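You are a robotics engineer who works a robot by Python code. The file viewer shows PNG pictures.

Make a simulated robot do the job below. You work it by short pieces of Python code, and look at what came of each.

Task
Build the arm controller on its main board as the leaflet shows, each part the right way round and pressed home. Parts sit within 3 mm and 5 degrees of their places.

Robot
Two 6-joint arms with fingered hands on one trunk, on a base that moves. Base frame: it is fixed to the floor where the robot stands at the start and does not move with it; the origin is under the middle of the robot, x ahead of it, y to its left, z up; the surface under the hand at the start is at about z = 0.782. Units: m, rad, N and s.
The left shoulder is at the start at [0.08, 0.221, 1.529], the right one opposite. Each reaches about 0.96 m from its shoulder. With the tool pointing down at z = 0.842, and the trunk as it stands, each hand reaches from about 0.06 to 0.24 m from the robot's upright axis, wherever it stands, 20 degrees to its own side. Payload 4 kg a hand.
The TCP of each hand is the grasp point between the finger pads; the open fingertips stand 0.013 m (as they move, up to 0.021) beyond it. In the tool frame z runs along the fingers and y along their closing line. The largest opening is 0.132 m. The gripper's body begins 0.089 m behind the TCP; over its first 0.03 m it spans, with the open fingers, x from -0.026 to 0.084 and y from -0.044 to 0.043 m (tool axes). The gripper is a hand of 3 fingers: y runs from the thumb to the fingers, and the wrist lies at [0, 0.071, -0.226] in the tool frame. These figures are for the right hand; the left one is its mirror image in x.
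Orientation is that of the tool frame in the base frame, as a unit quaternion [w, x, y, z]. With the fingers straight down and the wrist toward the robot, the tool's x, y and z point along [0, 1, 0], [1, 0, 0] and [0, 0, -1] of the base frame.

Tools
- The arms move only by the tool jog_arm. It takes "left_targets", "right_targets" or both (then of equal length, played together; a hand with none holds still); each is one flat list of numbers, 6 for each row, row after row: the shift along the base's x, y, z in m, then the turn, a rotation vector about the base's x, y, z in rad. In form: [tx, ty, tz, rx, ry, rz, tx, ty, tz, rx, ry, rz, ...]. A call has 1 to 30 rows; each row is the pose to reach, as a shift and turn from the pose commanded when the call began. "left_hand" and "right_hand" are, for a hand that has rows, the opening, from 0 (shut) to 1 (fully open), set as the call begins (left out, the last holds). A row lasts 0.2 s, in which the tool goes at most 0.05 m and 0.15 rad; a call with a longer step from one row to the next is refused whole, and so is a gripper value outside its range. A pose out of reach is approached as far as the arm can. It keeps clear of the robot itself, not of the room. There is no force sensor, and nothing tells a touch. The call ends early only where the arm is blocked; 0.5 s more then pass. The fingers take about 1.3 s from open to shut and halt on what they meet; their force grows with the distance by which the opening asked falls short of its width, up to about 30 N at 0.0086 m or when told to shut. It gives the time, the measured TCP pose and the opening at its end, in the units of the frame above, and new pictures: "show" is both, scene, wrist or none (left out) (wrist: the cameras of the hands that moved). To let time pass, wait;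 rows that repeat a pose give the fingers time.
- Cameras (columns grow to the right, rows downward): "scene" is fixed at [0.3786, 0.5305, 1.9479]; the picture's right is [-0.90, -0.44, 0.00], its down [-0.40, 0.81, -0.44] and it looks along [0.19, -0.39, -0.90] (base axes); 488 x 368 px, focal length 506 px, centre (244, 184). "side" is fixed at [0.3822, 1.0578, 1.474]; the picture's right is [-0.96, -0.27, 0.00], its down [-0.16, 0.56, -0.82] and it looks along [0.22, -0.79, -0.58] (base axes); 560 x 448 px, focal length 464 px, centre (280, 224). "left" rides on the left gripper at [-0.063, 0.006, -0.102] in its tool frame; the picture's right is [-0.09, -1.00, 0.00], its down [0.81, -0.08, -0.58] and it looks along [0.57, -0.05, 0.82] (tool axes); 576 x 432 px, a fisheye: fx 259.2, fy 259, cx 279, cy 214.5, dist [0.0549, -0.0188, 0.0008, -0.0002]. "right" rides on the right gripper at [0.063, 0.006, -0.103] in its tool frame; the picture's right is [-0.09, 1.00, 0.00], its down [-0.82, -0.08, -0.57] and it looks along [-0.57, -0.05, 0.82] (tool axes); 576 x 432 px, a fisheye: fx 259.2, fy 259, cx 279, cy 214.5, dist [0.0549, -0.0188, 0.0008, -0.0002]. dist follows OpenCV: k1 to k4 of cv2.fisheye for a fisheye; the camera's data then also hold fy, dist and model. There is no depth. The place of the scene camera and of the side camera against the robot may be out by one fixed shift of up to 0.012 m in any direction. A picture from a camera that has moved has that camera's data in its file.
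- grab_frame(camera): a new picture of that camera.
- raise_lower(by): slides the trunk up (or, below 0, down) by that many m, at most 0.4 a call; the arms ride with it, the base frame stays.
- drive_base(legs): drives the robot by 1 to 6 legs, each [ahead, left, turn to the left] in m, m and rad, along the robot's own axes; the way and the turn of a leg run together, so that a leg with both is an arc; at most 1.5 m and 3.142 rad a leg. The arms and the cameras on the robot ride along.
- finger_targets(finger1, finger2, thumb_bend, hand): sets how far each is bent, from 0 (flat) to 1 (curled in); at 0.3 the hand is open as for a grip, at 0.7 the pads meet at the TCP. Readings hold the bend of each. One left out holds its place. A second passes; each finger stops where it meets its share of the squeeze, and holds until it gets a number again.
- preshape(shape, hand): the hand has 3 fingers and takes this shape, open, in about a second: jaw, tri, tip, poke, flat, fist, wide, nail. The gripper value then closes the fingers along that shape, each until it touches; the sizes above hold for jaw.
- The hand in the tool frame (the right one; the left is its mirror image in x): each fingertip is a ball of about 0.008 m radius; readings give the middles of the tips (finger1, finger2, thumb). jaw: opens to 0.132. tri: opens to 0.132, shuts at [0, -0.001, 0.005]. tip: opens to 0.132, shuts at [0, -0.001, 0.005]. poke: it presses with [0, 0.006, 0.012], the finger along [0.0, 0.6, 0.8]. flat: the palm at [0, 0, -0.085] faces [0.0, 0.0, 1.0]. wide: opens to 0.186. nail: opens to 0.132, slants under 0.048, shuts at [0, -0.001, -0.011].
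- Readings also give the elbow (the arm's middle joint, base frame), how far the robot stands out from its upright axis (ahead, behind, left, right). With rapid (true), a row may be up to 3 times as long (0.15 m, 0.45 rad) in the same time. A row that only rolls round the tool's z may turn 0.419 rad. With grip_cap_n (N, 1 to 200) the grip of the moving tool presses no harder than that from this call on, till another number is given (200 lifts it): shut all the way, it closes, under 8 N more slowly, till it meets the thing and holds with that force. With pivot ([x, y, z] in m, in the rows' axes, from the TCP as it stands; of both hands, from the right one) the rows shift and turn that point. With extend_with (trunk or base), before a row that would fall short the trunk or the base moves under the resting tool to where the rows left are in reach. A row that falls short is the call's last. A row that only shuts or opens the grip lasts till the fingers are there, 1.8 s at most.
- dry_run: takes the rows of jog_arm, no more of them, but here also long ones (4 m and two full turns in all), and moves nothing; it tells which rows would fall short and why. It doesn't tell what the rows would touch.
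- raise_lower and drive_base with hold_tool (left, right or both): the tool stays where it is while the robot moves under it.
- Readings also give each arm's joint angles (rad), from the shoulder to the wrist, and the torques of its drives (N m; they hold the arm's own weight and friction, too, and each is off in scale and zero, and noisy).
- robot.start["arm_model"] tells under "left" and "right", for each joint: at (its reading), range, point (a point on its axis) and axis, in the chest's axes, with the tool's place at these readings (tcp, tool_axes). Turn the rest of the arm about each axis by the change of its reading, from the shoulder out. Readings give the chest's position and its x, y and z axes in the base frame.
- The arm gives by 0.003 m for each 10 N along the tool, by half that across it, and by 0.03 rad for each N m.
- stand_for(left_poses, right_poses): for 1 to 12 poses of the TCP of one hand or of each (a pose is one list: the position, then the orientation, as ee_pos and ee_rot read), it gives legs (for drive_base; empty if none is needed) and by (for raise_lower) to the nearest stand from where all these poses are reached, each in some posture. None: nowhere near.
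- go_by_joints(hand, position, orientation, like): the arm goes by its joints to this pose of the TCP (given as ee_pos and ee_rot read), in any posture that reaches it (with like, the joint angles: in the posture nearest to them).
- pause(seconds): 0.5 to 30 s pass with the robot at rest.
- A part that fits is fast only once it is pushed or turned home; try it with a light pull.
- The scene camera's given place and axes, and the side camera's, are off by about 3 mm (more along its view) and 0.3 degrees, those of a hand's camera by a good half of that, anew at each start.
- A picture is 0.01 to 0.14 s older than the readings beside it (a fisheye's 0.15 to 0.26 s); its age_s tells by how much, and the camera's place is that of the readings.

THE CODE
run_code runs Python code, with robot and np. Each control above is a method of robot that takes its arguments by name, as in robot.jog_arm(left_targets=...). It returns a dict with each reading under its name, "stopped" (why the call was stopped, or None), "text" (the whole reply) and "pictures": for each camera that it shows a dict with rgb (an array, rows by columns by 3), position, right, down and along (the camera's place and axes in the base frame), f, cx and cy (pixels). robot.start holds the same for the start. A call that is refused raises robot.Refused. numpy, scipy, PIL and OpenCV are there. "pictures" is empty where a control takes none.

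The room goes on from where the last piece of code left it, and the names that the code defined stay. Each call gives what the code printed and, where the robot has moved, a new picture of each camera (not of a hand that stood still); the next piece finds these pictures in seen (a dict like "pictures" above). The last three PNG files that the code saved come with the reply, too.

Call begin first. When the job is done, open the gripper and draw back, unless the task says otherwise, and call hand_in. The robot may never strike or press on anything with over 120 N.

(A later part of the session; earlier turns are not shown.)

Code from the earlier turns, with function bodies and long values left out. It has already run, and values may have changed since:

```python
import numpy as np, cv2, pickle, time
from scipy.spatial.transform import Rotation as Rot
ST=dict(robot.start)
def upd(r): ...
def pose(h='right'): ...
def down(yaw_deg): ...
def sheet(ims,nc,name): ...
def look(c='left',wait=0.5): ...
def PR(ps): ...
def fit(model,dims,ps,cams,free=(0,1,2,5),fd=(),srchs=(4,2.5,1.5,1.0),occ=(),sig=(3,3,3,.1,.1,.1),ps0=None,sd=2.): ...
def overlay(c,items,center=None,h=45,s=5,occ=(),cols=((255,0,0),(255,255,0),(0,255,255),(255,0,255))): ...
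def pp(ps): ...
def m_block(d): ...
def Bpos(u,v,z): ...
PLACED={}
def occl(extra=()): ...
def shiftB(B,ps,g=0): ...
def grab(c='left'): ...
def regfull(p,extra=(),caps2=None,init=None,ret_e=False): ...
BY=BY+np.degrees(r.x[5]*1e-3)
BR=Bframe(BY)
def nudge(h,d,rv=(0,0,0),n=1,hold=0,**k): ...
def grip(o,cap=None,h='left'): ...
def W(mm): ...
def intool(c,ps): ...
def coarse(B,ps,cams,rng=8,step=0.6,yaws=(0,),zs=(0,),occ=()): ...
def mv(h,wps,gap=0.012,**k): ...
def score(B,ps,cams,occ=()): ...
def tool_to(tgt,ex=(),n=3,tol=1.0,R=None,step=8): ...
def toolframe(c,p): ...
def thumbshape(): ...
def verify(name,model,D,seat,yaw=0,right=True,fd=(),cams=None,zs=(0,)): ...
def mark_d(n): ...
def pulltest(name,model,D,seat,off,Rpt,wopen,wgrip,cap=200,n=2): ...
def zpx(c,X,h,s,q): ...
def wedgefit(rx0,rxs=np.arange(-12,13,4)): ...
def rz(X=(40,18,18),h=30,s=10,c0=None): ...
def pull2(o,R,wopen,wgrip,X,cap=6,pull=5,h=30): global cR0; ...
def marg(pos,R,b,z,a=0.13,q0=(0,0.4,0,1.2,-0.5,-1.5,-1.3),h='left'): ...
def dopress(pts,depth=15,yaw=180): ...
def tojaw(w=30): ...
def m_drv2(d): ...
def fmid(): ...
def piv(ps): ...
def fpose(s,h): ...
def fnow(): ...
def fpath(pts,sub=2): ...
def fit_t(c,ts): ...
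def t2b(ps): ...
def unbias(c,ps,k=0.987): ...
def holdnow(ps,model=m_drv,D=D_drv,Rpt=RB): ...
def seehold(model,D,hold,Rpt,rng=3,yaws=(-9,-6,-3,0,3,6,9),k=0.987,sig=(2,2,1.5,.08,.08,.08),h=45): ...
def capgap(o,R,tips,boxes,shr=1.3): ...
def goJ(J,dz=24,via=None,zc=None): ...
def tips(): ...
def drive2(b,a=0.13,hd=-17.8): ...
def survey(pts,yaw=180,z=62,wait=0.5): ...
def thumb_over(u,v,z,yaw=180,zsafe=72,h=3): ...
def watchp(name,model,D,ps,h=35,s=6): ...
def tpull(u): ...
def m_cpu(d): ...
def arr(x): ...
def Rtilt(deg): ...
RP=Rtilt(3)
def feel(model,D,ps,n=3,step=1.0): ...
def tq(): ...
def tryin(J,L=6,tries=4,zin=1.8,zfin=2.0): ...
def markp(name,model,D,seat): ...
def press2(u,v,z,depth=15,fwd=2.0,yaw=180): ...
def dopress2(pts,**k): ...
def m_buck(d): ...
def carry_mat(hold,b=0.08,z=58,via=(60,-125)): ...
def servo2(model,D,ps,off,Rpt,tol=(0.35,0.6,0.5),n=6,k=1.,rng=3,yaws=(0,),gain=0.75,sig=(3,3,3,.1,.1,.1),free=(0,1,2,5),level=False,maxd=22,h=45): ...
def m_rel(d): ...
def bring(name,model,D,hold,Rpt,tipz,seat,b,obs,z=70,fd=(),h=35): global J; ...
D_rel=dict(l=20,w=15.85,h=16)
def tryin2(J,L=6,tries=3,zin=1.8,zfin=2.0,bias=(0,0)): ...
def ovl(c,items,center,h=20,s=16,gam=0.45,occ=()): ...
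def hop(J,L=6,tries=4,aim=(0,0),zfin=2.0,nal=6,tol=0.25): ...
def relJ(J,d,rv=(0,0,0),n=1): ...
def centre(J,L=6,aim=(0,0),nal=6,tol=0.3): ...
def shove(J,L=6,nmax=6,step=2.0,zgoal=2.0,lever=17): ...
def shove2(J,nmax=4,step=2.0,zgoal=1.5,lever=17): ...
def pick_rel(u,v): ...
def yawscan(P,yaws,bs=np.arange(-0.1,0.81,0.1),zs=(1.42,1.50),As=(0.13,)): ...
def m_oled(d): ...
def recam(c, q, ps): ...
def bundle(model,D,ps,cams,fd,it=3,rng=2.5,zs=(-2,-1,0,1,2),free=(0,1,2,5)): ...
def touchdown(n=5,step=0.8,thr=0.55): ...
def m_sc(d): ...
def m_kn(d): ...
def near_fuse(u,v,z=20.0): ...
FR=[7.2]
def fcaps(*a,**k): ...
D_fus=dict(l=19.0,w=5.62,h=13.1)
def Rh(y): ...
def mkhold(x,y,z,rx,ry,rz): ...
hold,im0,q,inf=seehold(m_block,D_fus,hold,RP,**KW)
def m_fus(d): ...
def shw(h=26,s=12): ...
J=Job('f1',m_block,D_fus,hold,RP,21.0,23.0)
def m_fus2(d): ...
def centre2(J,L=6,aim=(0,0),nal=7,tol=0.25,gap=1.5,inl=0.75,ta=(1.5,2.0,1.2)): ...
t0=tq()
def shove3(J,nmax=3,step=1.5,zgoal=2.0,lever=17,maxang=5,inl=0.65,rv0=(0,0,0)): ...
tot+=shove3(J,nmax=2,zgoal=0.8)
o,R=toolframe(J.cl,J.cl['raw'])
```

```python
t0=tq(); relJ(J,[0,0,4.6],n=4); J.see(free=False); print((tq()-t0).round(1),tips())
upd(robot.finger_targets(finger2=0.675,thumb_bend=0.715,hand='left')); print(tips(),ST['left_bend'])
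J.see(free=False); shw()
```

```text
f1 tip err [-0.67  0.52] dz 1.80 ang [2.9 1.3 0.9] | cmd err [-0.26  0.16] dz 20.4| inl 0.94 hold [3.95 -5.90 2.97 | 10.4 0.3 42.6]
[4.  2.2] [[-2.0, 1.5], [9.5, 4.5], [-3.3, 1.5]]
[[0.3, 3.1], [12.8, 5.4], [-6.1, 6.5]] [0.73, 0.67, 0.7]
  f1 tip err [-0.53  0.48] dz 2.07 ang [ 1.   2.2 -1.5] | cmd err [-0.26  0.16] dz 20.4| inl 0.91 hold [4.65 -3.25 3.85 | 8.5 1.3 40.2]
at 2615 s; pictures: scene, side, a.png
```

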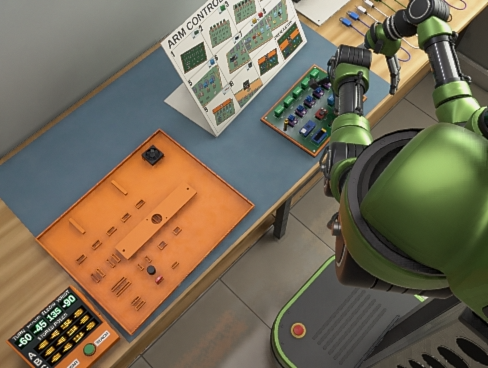

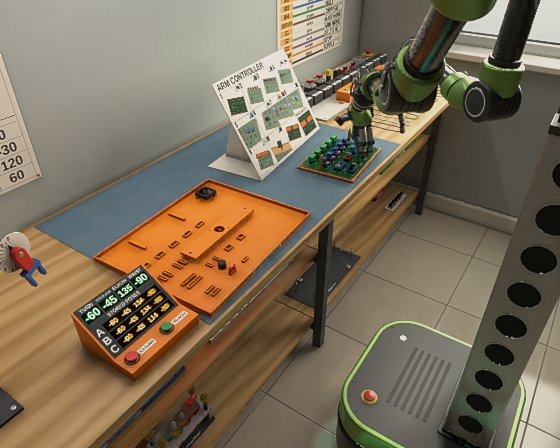

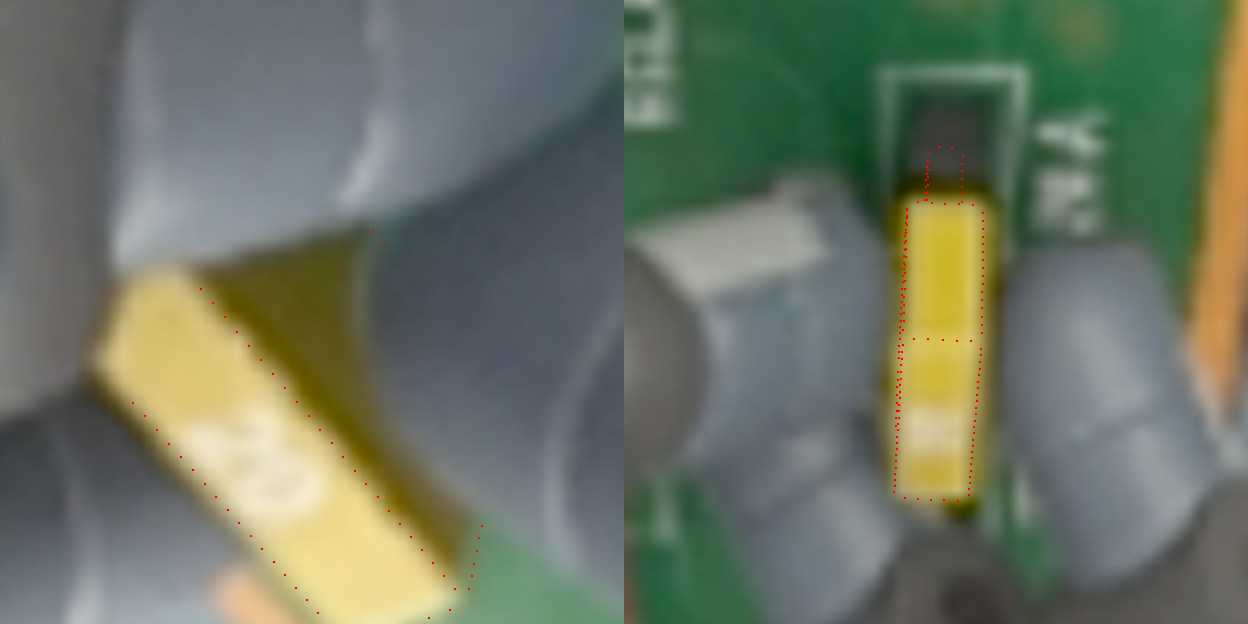

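```python
nudge('left',[0,0,0.006],n=5); nudge('left',[0,0,0.016],n=5)
upd(robot.preshape(shape='jaw',hand='left')) if False else None
ps,ims=watchp('f1',m_block,D_fus,np.array([26,-66.05,25,0,0,0]),h=35,s=9)
verify('r0',m_rel,D_rel,24.0); sheet(ims,2,'a.png')
```

```text
f1 [26.76 -64.99 25.07 | -0.9 0.3 -2.7] sc 0.80 thumb [ 37.8 -47.8  25.8] [-19.7, 13.9] tool [ 25.4 -59.9  42.7] tq [19.03  7.54]
VERIFY r0 off [1.43 3.43 -0.63 | -4.5 0.9 1.0] {'n': 257, 'inl': 0.51, 'med': 0.32} sc 0.46
at 2619 s; pictures: scene, left, side, a.png
```

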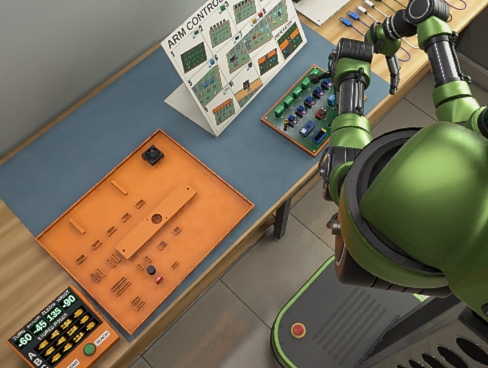

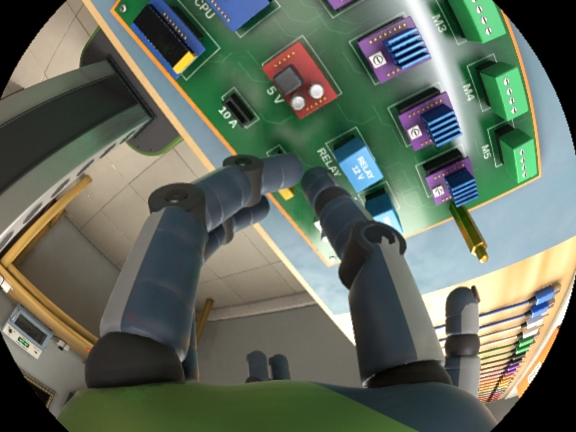

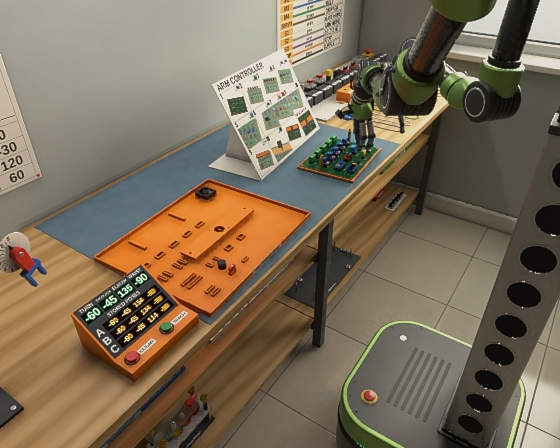

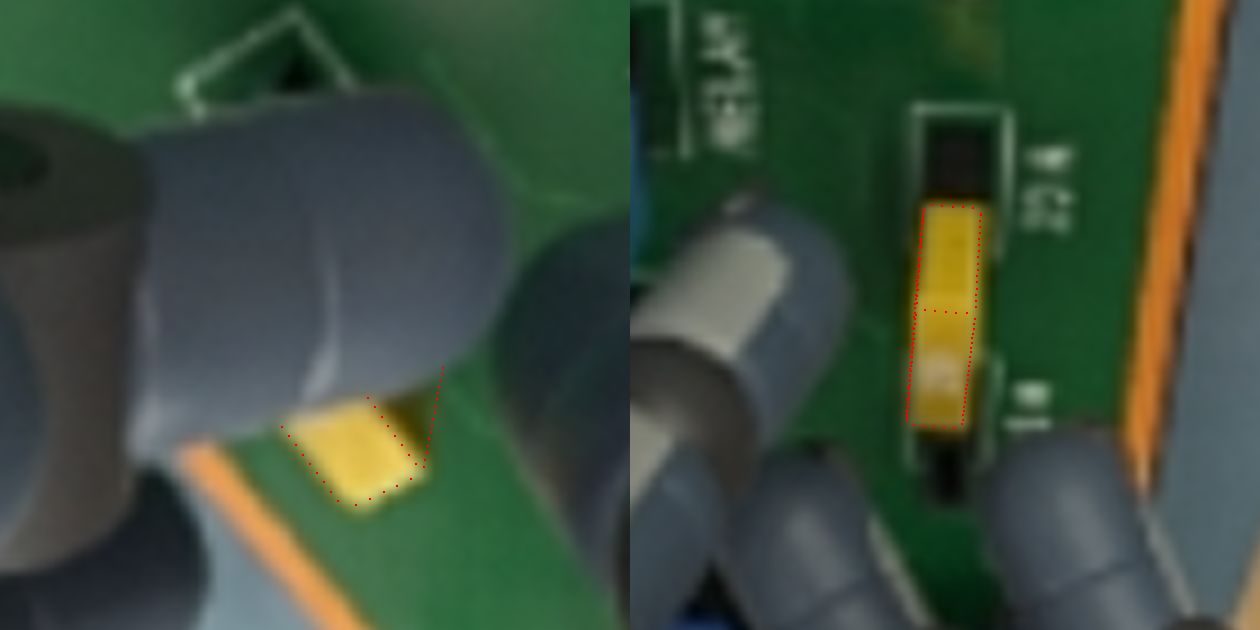

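```python
nudge('left',[0,0,0.03],n=4); print(ST['left_bend'],tips())
p,R=pose('left'); mv('left',[(Bpos(26,-62,85),down(BY-190))],astep=0.08)
upd(robot.preshape(shape='jaw',hand='left')); grip(W(70),200); print(tips())
mv('left',[(Bpos(32,-48,62),down(BY-190))],step=0.02)
FR[0]=9.5
ps,cams=verify('r0',m_rel,D_rel,24.0)
psf,_=verify('f1',m_block,D_fus,23.0,cams=cams,zs=(2,))
ps1,_=verify('r1',m_rel,D_rel,24.0,cams=cams)
sheet([overlay(c,[(m_block(D_rel),ps),(m_block(D_fus),psf)],center=np.array([33,-45,18.]),h=60,s=6) for c in cams],2,'a.png')
```

```text
[0.74, 0.67, 0.29] [[-0.8, 2.3], [13.1, 5.5], [-19.7, 13.9]]
[[42.1, 5.4], [41.8, 5.1], [-43.3, 3.3]]
VERIFY r0 off [0.35 0.14 1.31 | 2.5 0.1 0.4] {'n': 253, 'inl': 0.43, 'med': 0.34} sc 0.40 
VERIFY f1 off [1.58 0.76 2.05 | -1.3 6.1 -1.2] {'n': 200, 'inl': 0.85, 'med': 0.17} sc 0.80 
VERIFY r1 off [0.22 -0.07 0.56 | 0.5 1.1 -1.5] {'n': 349, 'inl': 0.79, 'med': 0.2} sc 0.71
at 2628 s; pictures: scene, left, side, a.png
```

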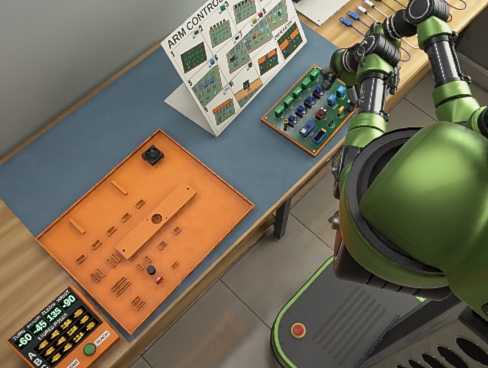

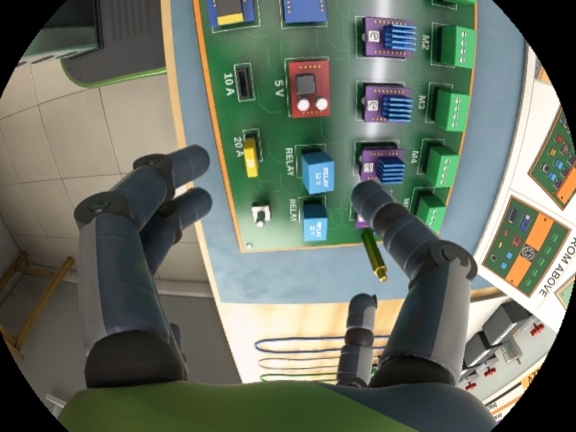

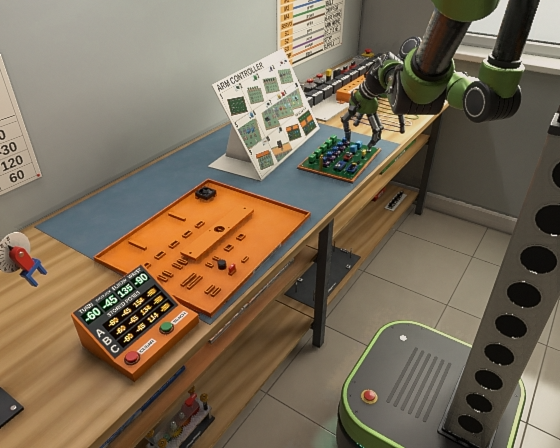

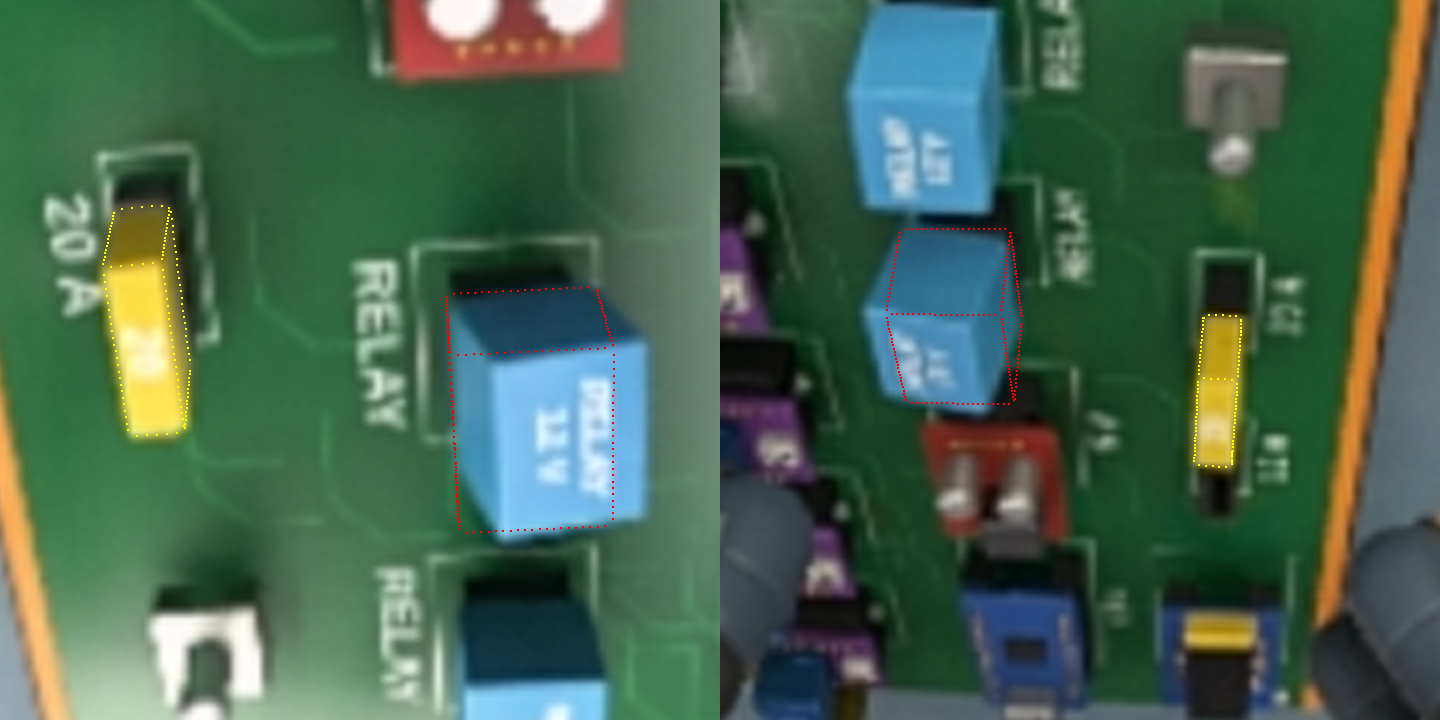

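```python
def refit(name,model,D,cams,starts,free=(0,1,2,3,4,5),sig=(2,3,3,.15,.1,.06)):
    keep=PLACED.pop(name,None); B=model(D); best=None
    for p in starts:
        p=coarse(B,np.array(p,float),cams,2,0.5,zs=(-1,0,1),occ=occl()); q,_,inf=fit(model,D,p,cams,free=free,sig=sig,srchs=(2,1.3,1),occ=occl()); sc=score(B,q,cams,occl())
        if best is None or sc>best[0]: best=(sc,q,inf)
    if keep is not None: PLACED[name]=keep
    print(name,pp(best[1]),'sc %.2f'%best[0],best[2]); return best[1]
pr=refit('r0',m_block,D_rel,cams,[[40,-28.1+a*20,25.5,-a,0,0] for a in(0.1,0.17,0.25)])
sheet([overlay(c,[(m_rel(D_rel),pr)],h=35,s=9) for c in cams],2,'a.png')
print('tip',pr[:3]+PR(pr)@np.array([0,0,-22.]))
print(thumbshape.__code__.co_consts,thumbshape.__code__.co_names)
```

```text
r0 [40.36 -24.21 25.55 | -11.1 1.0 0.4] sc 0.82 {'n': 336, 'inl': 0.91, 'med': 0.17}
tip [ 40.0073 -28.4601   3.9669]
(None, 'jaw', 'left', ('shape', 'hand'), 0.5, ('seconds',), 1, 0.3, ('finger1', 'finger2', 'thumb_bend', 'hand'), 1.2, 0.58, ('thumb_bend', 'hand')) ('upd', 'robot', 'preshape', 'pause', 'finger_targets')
at 2628 s; pictures: a.png
```

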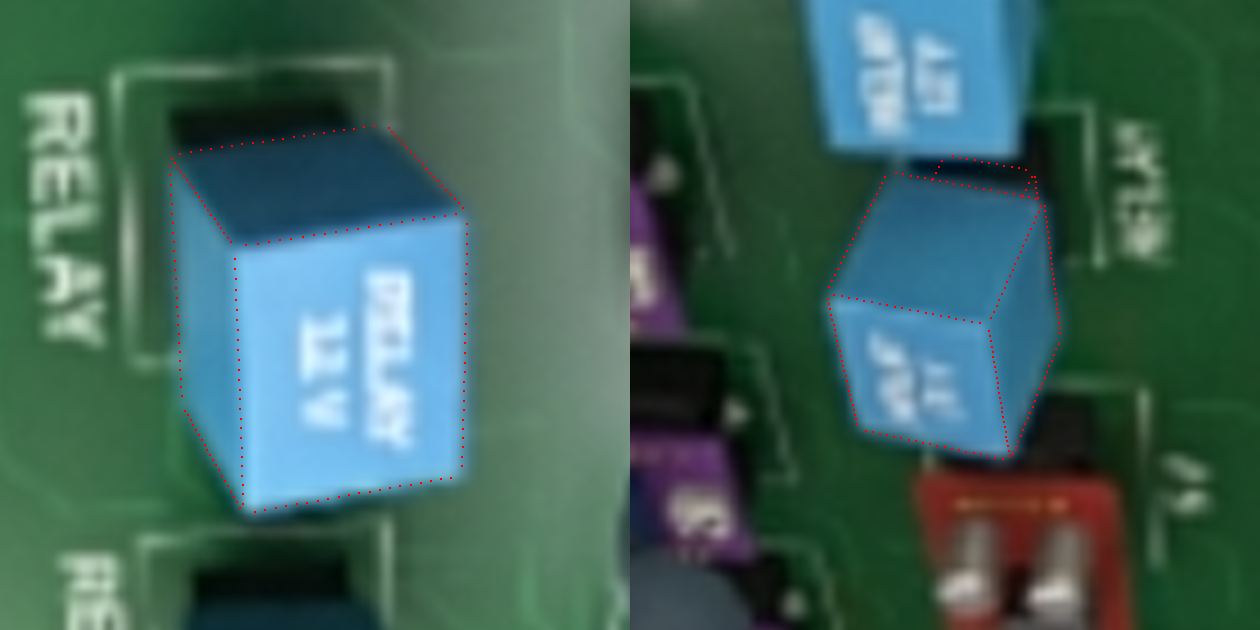

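```python
print(marg(Bpos(40,-60,42),down(BY-180),0.15,1.44,q0=ST['left_joint angles']))
p,R=pose('left'); mv('left',[(Bpos(40,-55,95),down(BY-180))]); thumbshape(); print(tips())
thumb_over(40,-29.5,26.6,h=3)
pr,ims=watchp('r0',m_block,D_rel,pr)
allims=ims
for i in range(3):
    nudge('left',BR@np.array([0,-0.8 if i else 0,-3.0])/1000,n=3); pr,ims=watchp('r0',m_block,D_rel,pr)
    if pr[3]<-0.23: break
sheet(allims+ims,2,'a.png')
```

```text
(0.68, array([-1.07,  0.66,  0.  ,  0.71, -0.69, -1.14, -1.78]))
[[-21.8, -44.3], [-22.0, -44.8], [-31.0, 4.2]]
r0 [40.46 -24.17 25.60 | -11.8 0.1 0.3] sc 0.74 thumb [ 39.5 -33.3  41.4] [-31.0, 4.2] tool [ 39.4 -64.3  45.5] tq [20.05  7.21]
r0 [40.29 -24.52 25.51 | -10.0 -0.2 0.2] sc 0.72 thumb [ 38.9 -32.3  39.1] [-31.2, 3.9] tool [ 38.2 -63.5  42.8] tq [19.08  6.76]
r0 [40.41 -28.54 25.08 | 1.2 -0.0 0.8] sc 0.67 thumb [ 39.2 -30.5  35.8] [-35.0, 4.8] tool [ 39.2 -65.5  40.3] tq [17.77  6.59]
r0 [41.80 -25.69 23.49 | -3.3 1.0 -0.5] sc 0.41 thumb [ 39.  -34.9  37. ] [-33.3, 3.9] tool [ 39.5 -68.3  40.3] tq [15.83  4.11]
at 2646 s; pictures: scene, left, side, a.png
```

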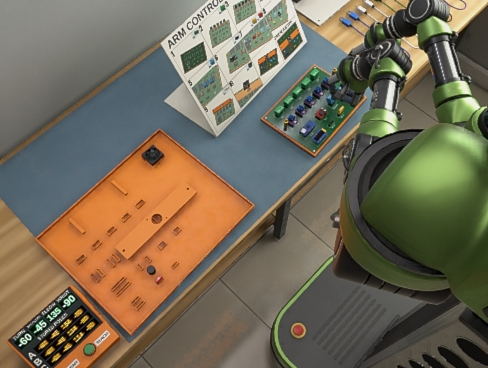

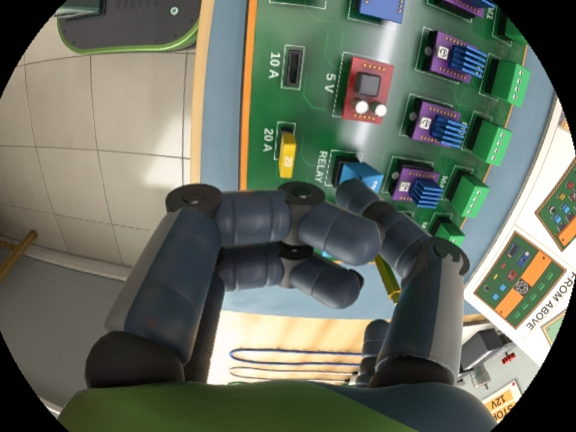

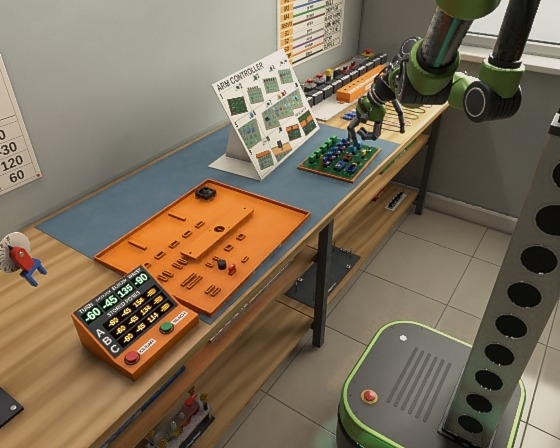

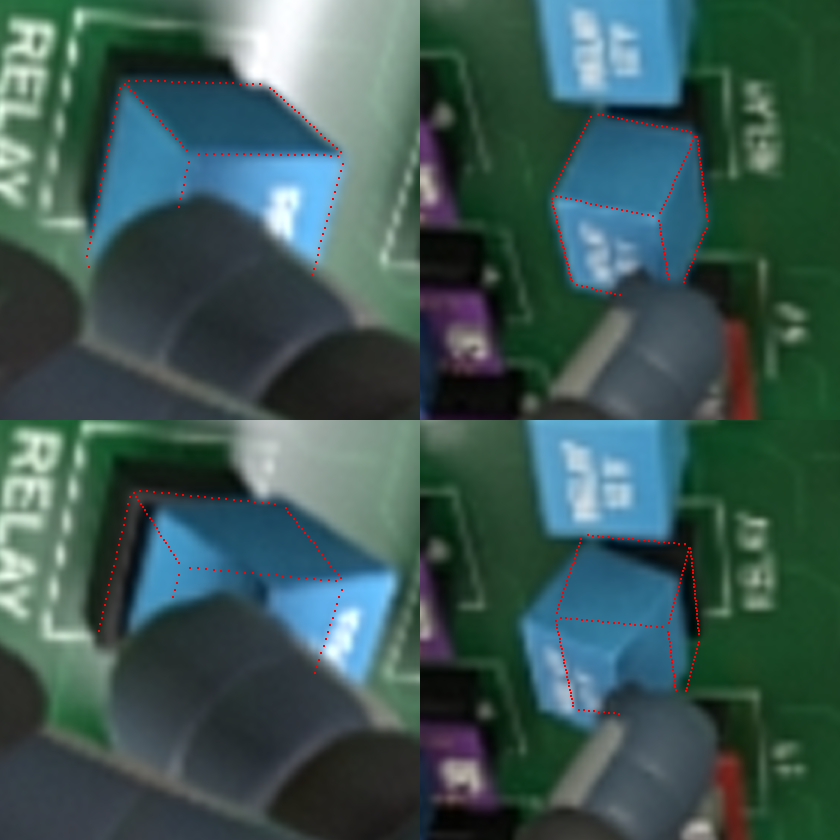

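```python
nudge('left',BR@np.array([0,-1,6])/1000,n=4); nudge('left',[0,0,0.018],n=4)
cl=regfull(look(),shiftB(m_block(D_rel),pr,5)); cr=regfull(grab('right'),shiftB(m_block(D_rel),pr,5),caps2=cl['caps']); cams=[cl,cr]
pr=refit('r0',m_block,D_rel,cams,[[40,-28.1+a*21,25.5,-a,0,0] for a in(0.15,0.25,0.35,0.45)])
print('tip',pr[:3]+PR(pr)@np.array([0,0,-22.]))
sheet([overlay(c,[(m_rel(D_rel),pr)],h=35,s=9) for c in cams],2,'a.png')
```

```text
r0 [40.19 -22.29 27.05 | -15.6 -0.0 -0.2] sc 0.80 {'n': 301, 'inl': 0.9, 'med': 0.18}
tip [ 40.1762 -28.1869   5.8598]
at 2649 s; pictures: scene, left, side, a.png
```

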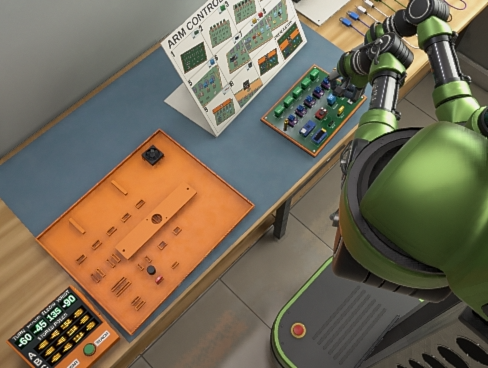

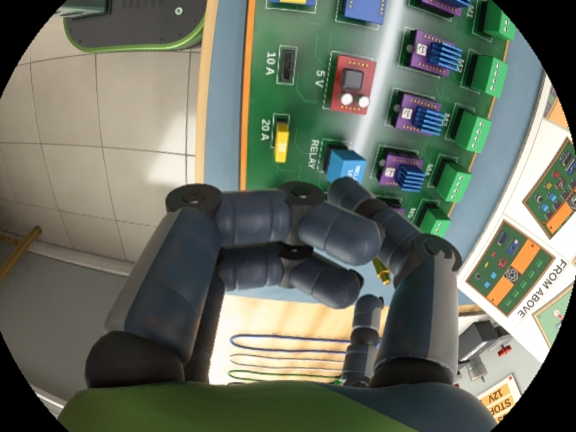

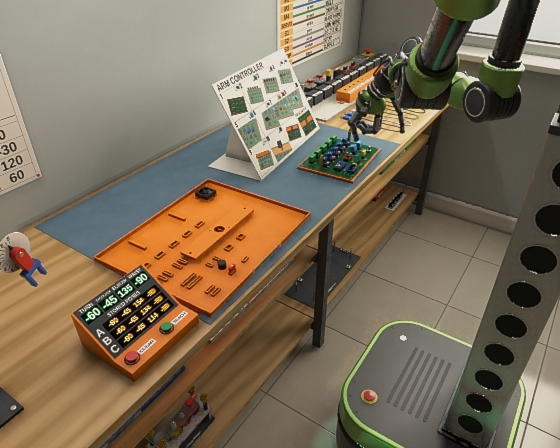

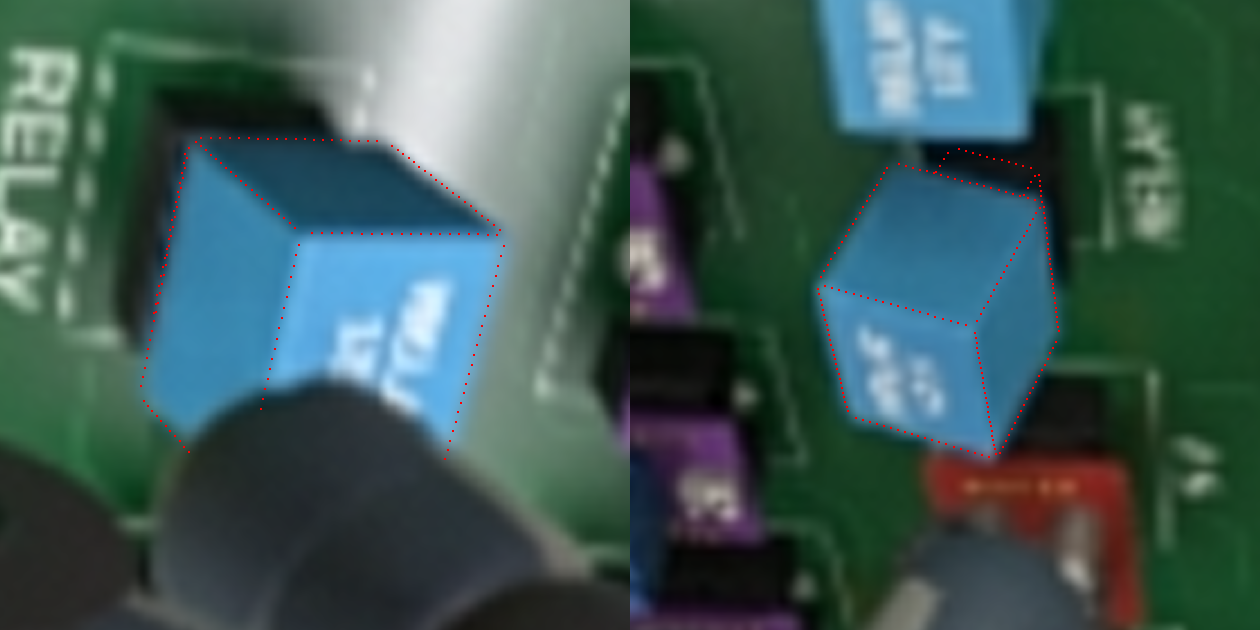

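```python
nudge('left',[0,0,0.03],n=3); upd(robot.preshape(shape='jaw',hand='left')); upd(robot.pause(seconds=0.5)); grip(W(25),200); print(tips())
PLACED['f1']=shiftB(m_block(D_fus),np.array([27.3,-65.3,25.2,0,0,0]),0.3)
oth=[b for k in PLACED if k!='r0' for b in PLACED[k]]
def gap_obb(o,R,tp,ps,D,r=8.0):
    Rp=PR(ps); return capgap(Rp.T@(o-ps[:3]),Rp.T@R,tp,m_block(D))
tp=np.array(ST['left_fingertips'])
for tl in(0,-4,-8):
    Rr=Rot.from_euler('x',tl,degrees=True).as_matrix(); R=Rr@RP.T
    for v in(-25.5,-24.5,-23.5):
        o=np.array([40.6,v,25.0]); print(tl,v,'others',capgap(o,R,tp,oth),'relay',gap_obb(o,R,tp,pr,D_rel))
print(PLACED['d3'])
```

```text
[[19.4, 4.7], [19.7, 5.2], [-21.6, 4.7]]
0 -25.5 others [ 3.8 11.1  2.4] relay [4.5 4.8 3.4]
0 -24.5 others [ 4.6 10.7  1.7] relay [3.6 3.9 4.4]
0 -23.5 others [ 5.1 10.3  1. ] relay [2.6 2.9 5.4]
-4 -25.5 others [ 5.1 11.3  1.9] relay [5.1 5.4 3.4]
-4 -24.5 others [ 6.  10.8  1.1] relay [4.1 4.5 4.4]
-4 -23.5 others [ 6.8 10.4  0.3] relay [3.2 3.5 5.3]
-8 -25.5 others [ 6.3 11.3  1.1] relay [5.6 5.9 3.2]
-8 -24.5 others [ 7.2 10.9  0.4] relay [4.6 5.  4.2]
-8 -23.5 others [ 8.1 10.4 -0.4] relay [3.6 4.  5.2]
[{'c': array([40. , 18. , 11.6]), 'h': array([11.05, 14.  ,  0.8 ]), 'use': 'none'}, {'c': array([40.  , 21.4 , 19.15]), 'h': array([6.5 , 7.  , 6.75]), 'use': 'none'}]
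at 2654 s; pictures: scene, left, side
```

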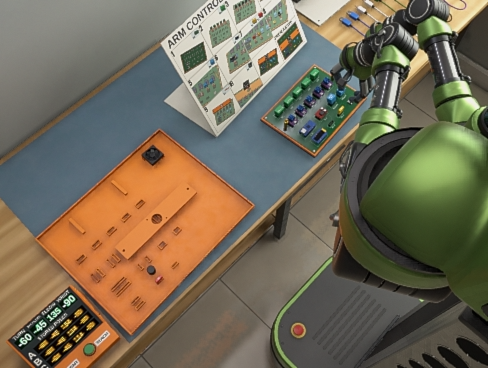

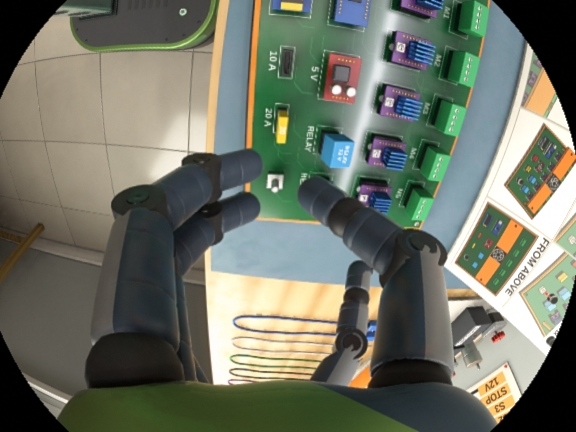

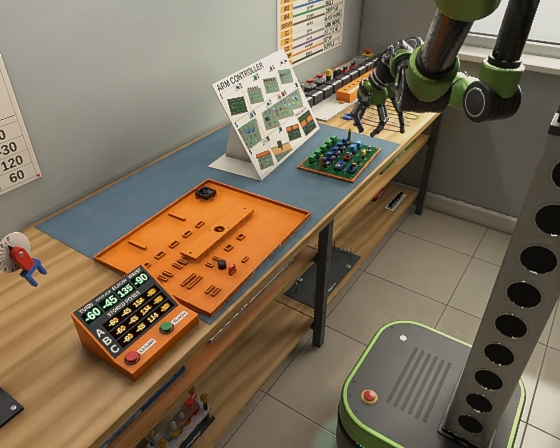

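```python
R=RP.T; ex=shiftB(m_block(D_rel),pr,1.5)
mv('left',[(Bpos(40.6,-25.7,60),BR@R),(Bpos(40.6,-25.7,44),BR@R)],step=0.015)
tool_to([40.6,-25.7,42],ex,R=R,tol=0.6); tool_to([40.6,-25.7,25.0],ex,R=R,tol=0.6,step=4)
def wp(name,model,D,pr,h=35,s=7):
    keep=PLACED.pop(name,None); ex=shiftB(model(D),pr,2.5)
    cl=regfull(look(),ex); cr=regfull(grab('right'),ex,caps2=cl['caps']); cams=[cl,cr]
    tip=pr[:3]+PR(pr)@np.array([0,0,-20.]); st=[]
    for da in(0,0.08,0.16,-0.08):
        p=pr.copy(); p[3]+=da; p[:3]=tip+PR(p)@np.array([0,0,20.]); st.append(p)
    q=refit(name,model,D,cams,st); o,R=toolframe(cl,cl['raw'])
    if keep is not None: PLACED[name]=keep
    print('    tool',o.round(1),tips(),tq().round(1)); return q,[overlay(c,[(model(D),q)],h=h,s=s) for c in cams],cams
pr,ims,cams=wp('r0',m_block,D_rel,pr)
nudge('left',BR@np.array([0,-1.6,-0.3])/1000,n=2); grip(W(18.5),200)
pr,ims2,cams=wp('r0',m_block,D_rel,pr); sheet(ims+ims2,2,'a.png')
```

```text
r0 [40.10 -22.50 27.08 | -14.9 0.7 0.4] sc 0.81 {'n': 336, 'inl': 0.92, 'med': 0.16}
    tool [ 40.8 -25.5  24.7] [[19.4, 4.7], [19.7, 5.2], [-21.6, 4.8]] [21.9  6.7]
r0 [40.13 -27.25 28.85 | -2.7 -0.1 0.9] sc 0.80 {'n': 229, 'inl': 0.89, 'med': 0.16}
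    tool [ 40.5 -27.4  24.2] [[15.5, 3.7], [16.3, 5.3], [-16.2, 2.5]] [21.6  6.8]
at 2666 s; pictures: scene, left, side, a.png
```

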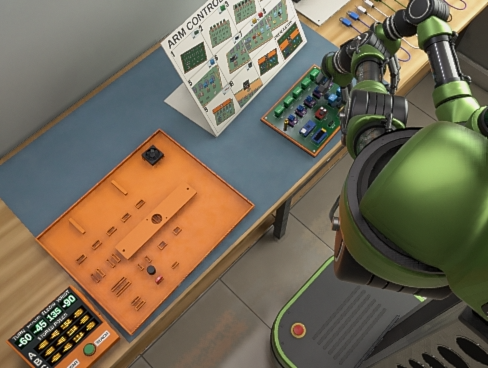

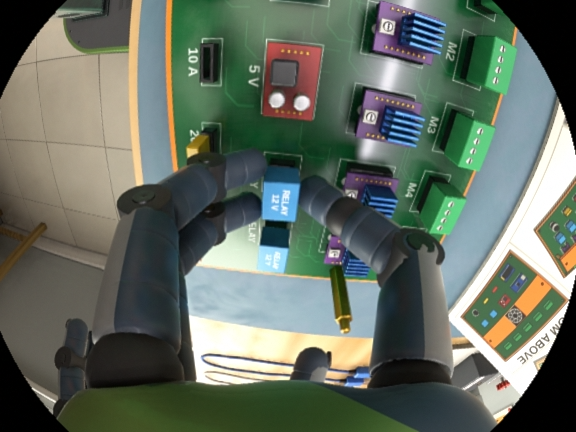

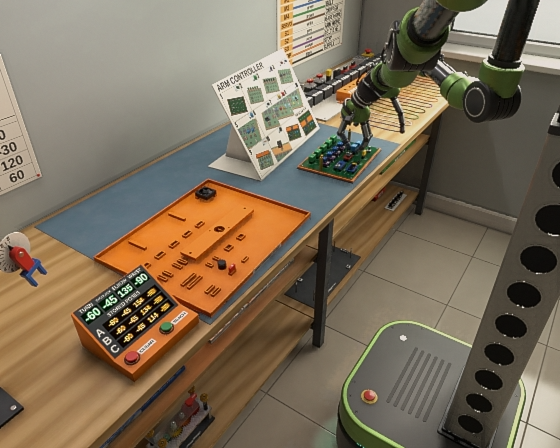

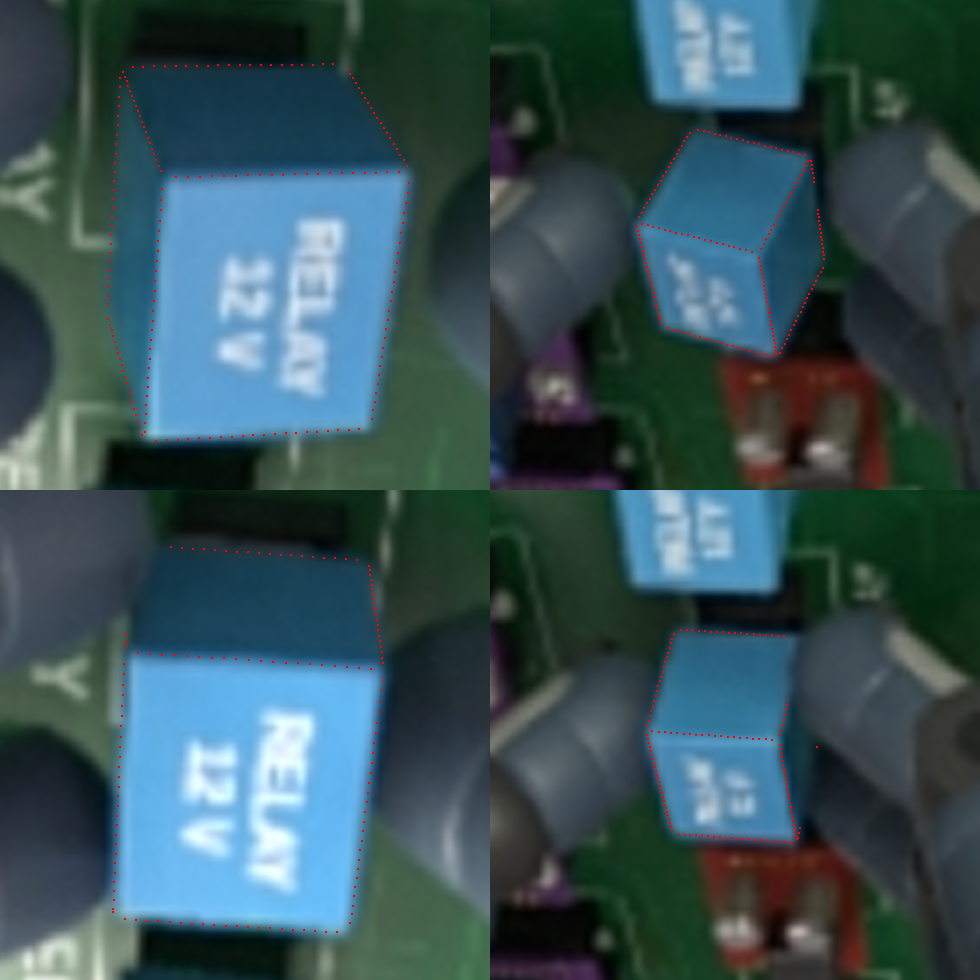

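```python
nudge('left',BR@np.array([0.1,-0.8,-0.3])/1000,n=1); grip(W(9.5),200); upd(robot.pause(seconds=0.4))
pr,ims,cams=wp('r0',m_block,D_rel,pr)
keep_r0=PLACED.pop('r0')
hold=intool(cams[0],pr); J=Job('r0',m_rel,D_rel,hold,RP,22.0,24.0); J.kw=dict(sig=(2,2,2,.04,.02,.03)); J.est=None; J.n=0; J.see(rng=1.5)
tot=shove3(J,nmax=4,step=2.0,zgoal=1.3,maxang=6); J.show()
o,R=toolframe(J.cl,J.cl['raw']); print('tool',o.round(1),'gap',capgap(o,R,ST['left_fingertips'],[b for k in PLACED for b in PLACED[k]]))
```

```text
Traceback (most recent call last):
  File "code271", line 1, in <module>
    nudge('left',BR@np.array([0.1,-0.8,-0.3])/1000,n=1); grip(W(9.5),200); upd(robot.pause(seconds=0.4))
                                                                               ~~~~~~~~~~~^^^^^^^^^^^^^
Refused: 0.4 is not a number from 0.5 to 30
at 2668 s; pictures: scene, side
```

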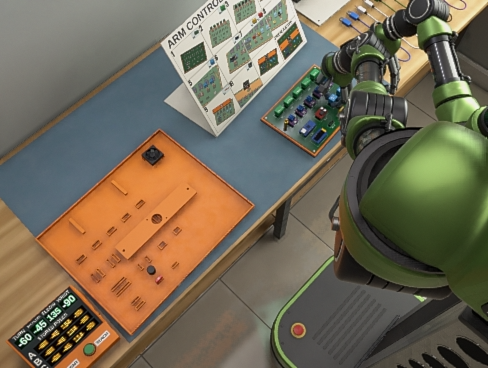

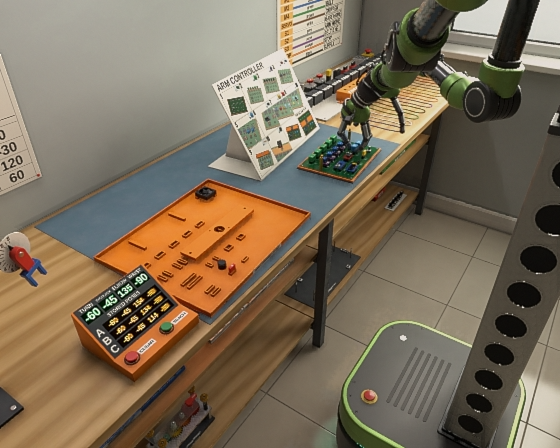

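```python
pr,ims,cams=wp('r0',m_block,D_rel,pr)
keep_r0=PLACED.pop('r0')
hold=intool(cams[0],pr); J=Job('r0',m_rel,D_rel,hold,RP,22.0,24.0); J.kw=dict(sig=(2,2,2,.04,.02,.03)); J.est=None; J.n=0; J.see(rng=1.5)
assert np.abs(J.err).max()<1.0 and np.abs(J.ang).max()<5
tot=shove3(J,nmax=4,step=2.0,zgoal=1.3,maxang=6); J.show()
o,R=toolframe(J.cl,J.cl['raw']); print('tool',o.round(1),'gap',capgap(o,R,ST['left_fingertips'],[b for k in PLACED for b in PLACED[k]]))
```

```text
r0 [40.30 -28.21 29.13 | -0.0 0.3 1.5] sc 0.81 {'n': 195, 'inl': 0.87, 'med': 0.15}
    tool [ 40.2 -27.6  24. ] [[14.1, 4.8], [13.5, 3.5], [-12.8, 1.6]] [23.2  7.4]
  r0 tip err [ 0.16 -0.11] dz 5.14 ang [-0.1  0.4  1.6] | cmd err [ 0.16 -0.11] dz 5.1| inl 0.86 hold [0.08 -0.61 5.07 | -0.1 0.1 1.7]
  r0 tip err [-0.19 -0.2 ] dz 5.07 ang [-0.2  2.2  2.1] | cmd err [ 0.16 -0.11] dz 5.1| inl 0.86 hold [0.29 -0.75 5.54 | -0.2 1.9 2.3]
  push 2.0 dtq [-2.2 -1.4] [[13.6, 3.8], [13.5, 3.5], [-12.8, 1.6]]
  r0 tip err [ 0.02 -0.25] dz 4.78 ang [-0.3  1.9  2.3] | cmd err [ 0.16 -0.11] dz 5.1| inl 0.87 hold [0.27 -0.77 5.88 | -0.4 1.6 2.4]
  push 4.0 dtq [-3.7 -2.4] [[13.6, 3.8], [13.5, 3.5], [-12.8, 1.6]]
  r0 tip err [-0.26 -0.08] dz 4.07 ang [-0.1  3.   2.3] | cmd err [ 0.16 -0.11] dz 5.1| inl 0.88 hold [0.35 -0.69 6.11 | -0.2 2.7 2.4]
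  push 6.0 dtq [-5.  -2.1] [[13.6, 3.8], [13.5, 3.5], [-12.4, 2.4]]
  r0 tip err [-0.01 -0.08] dz 3.47 ang [-0.1  2.1  2.3] | cmd err [ 0.16 -0.11] dz 5.1| inl 0.90 hold [0.34 -0.68 6.30 | -0.2 2.0 2.4]
  push 8.0 dtq [-6.6 -3.2] [[13.6, 3.8], [13.5, 3.5], [-13.3, 1.7]]
tool [ 40.5 -27.4  21.2] gap [1.7 9.1 8.1]
at 2676 s; pictures: scene, side, a.png
```

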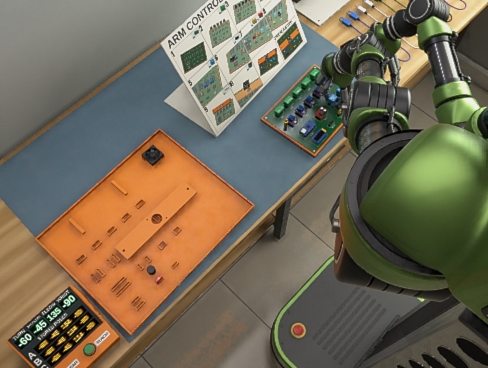

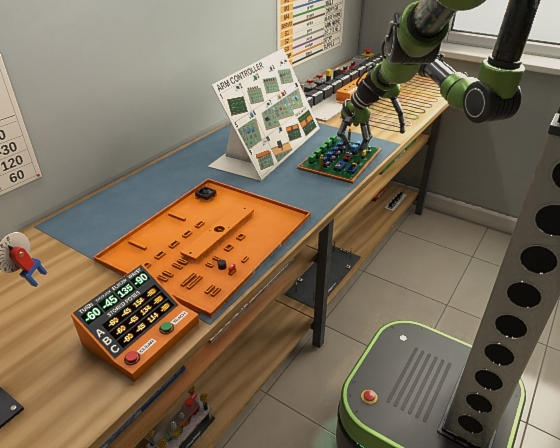

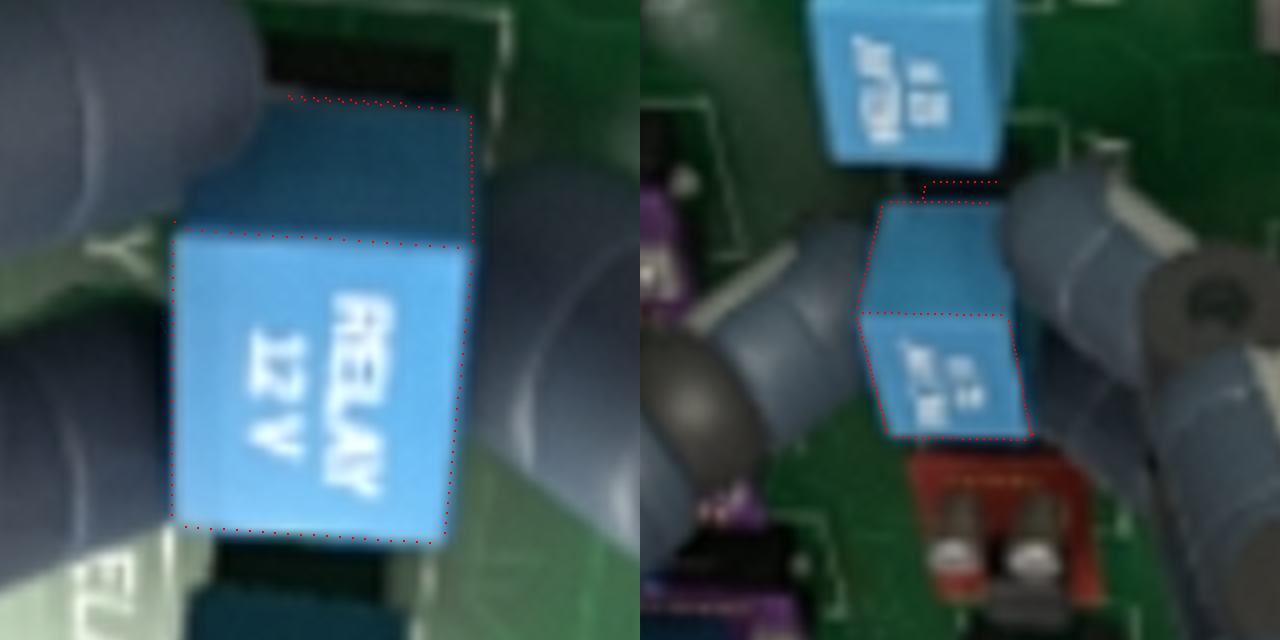

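```python
t0=tq(); relJ(J,[0,0.6,5.3],n=5); print('dtq',(tq()-t0).round(1))
grip(W(19),200); upd(robot.pause(seconds=0.5))
ex=shiftB(m_block(D_rel),J.ps,1.5); tool_to([40.7,-28.4,26.6],ex,R=RP.T,tol=0.5,step=2)
grip(W(9.5),200); upd(robot.pause(seconds=0.5))
pr,ims,cams=wp('r0',m_block,D_rel,J.ps.copy())
hold=intool(cams[0],pr); J=Job('r0',m_rel,D_rel,hold,RP,22.0,24.0); J.kw=dict(sig=(2,2,2,.04,.02,.03)); J.est=None; J.n=0; J.see(rng=1.5)
assert np.abs(J.err).max()<1.0 and np.abs(J.ang).max()<5
tot=shove3(J,nmax=5,step=2.0,zgoal=1.0,maxang=6); J.show()
o,R=toolframe(J.cl,J.cl['raw']); print('tool',o.round(1),'gap',capgap(o,R,ST['left_fingertips'],[b for k in PLACED for b in PLACED[k]]))
```

```text
dtq [3.7 1.9]
r0 [41.19 -29.09 27.71 | 2.7 3.5 1.7] sc 0.80 {'n': 181, 'inl': 0.86, 'med': 0.12}
    tool [ 40.3 -28.2  26.5] [[14.4, 4.9], [14.0, 5.3], [-13.7, 2.9]] [22.6  7.7]
  r0 tip err [-0.35  0.04] dz 3.65 ang [2.8 3.9 1.7] | cmd err [-0.35  0.04] dz 3.7| inl 0.80 hold [0.86 -0.95 1.19 | 3.0 4.1 1.8]
  r0 tip err [-0.11  0.22] dz 3.56 ang [3.  4.5 1.6] | cmd err [-0.35  0.04] dz 3.7| inl 0.80 hold [1.08 -1.54 1.55 | 3.3 4.8 1.7]
  push 2.0 dtq [-0.3 -0.2] [[13.8, 3.7], [14.8, 4.9], [-12.2, 1.8]]
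  r0 tip err [0.11 0.09] dz 3.61 ang [2.2 4.6 1.8] | cmd err [-0.35  0.04] dz 3.7| inl 0.85 hold [1.13 -1.74 2.12 | 2.4 4.9 2.0]
  push 4.0 dtq [-3. -2.] [[14.8, 3.9], [14.8, 4.9], [-12.2, 1.8]]
  r0 tip err [-0.14  0.07] dz 3.56 ang [1.9 4.7 2.3] | cmd err [-0.35  0.04] dz 3.7| inl 0.82 hold [1.16 -1.55 2.13 | 2.2 5.1 2.4]
  push 6.0 dtq [-3.8 -2. ] [[14.5, 4.2], [14.8, 3.9], [-12.2, 1.8]]
  r0 tip err [-0.32  0.16] dz 3.39 ang [1.7 4.2 2.4] | cmd err [-0.35  0.04] dz 3.7| inl 0.80 hold [1.21 -1.66 2.49 | 2.0 4.8 2.6]
  push 8.0 dtq [-6.1 -3.2] [[14.5, 4.2], [14.8, 3.9], [-12.2, 1.8]]
  r0 tip err [-0.37  0.13] dz 0.90 ang [0.5 1.8 2.9] | cmd err [-0.35  0.04] dz 3.7| inl 0.87 hold [1.05 -1.78 2.94 | 0.8 2.4 3.1]
  push 10.0 dtq [-6.6 -3.4] [[14.5, 4.2], [14.8, 3.9], [-11.0, 2.6]]
tool [ 39.3 -26.4  21.9] gap [2.6 9.5 8.6]
at 2692 s; pictures: scene, side, a.png
```

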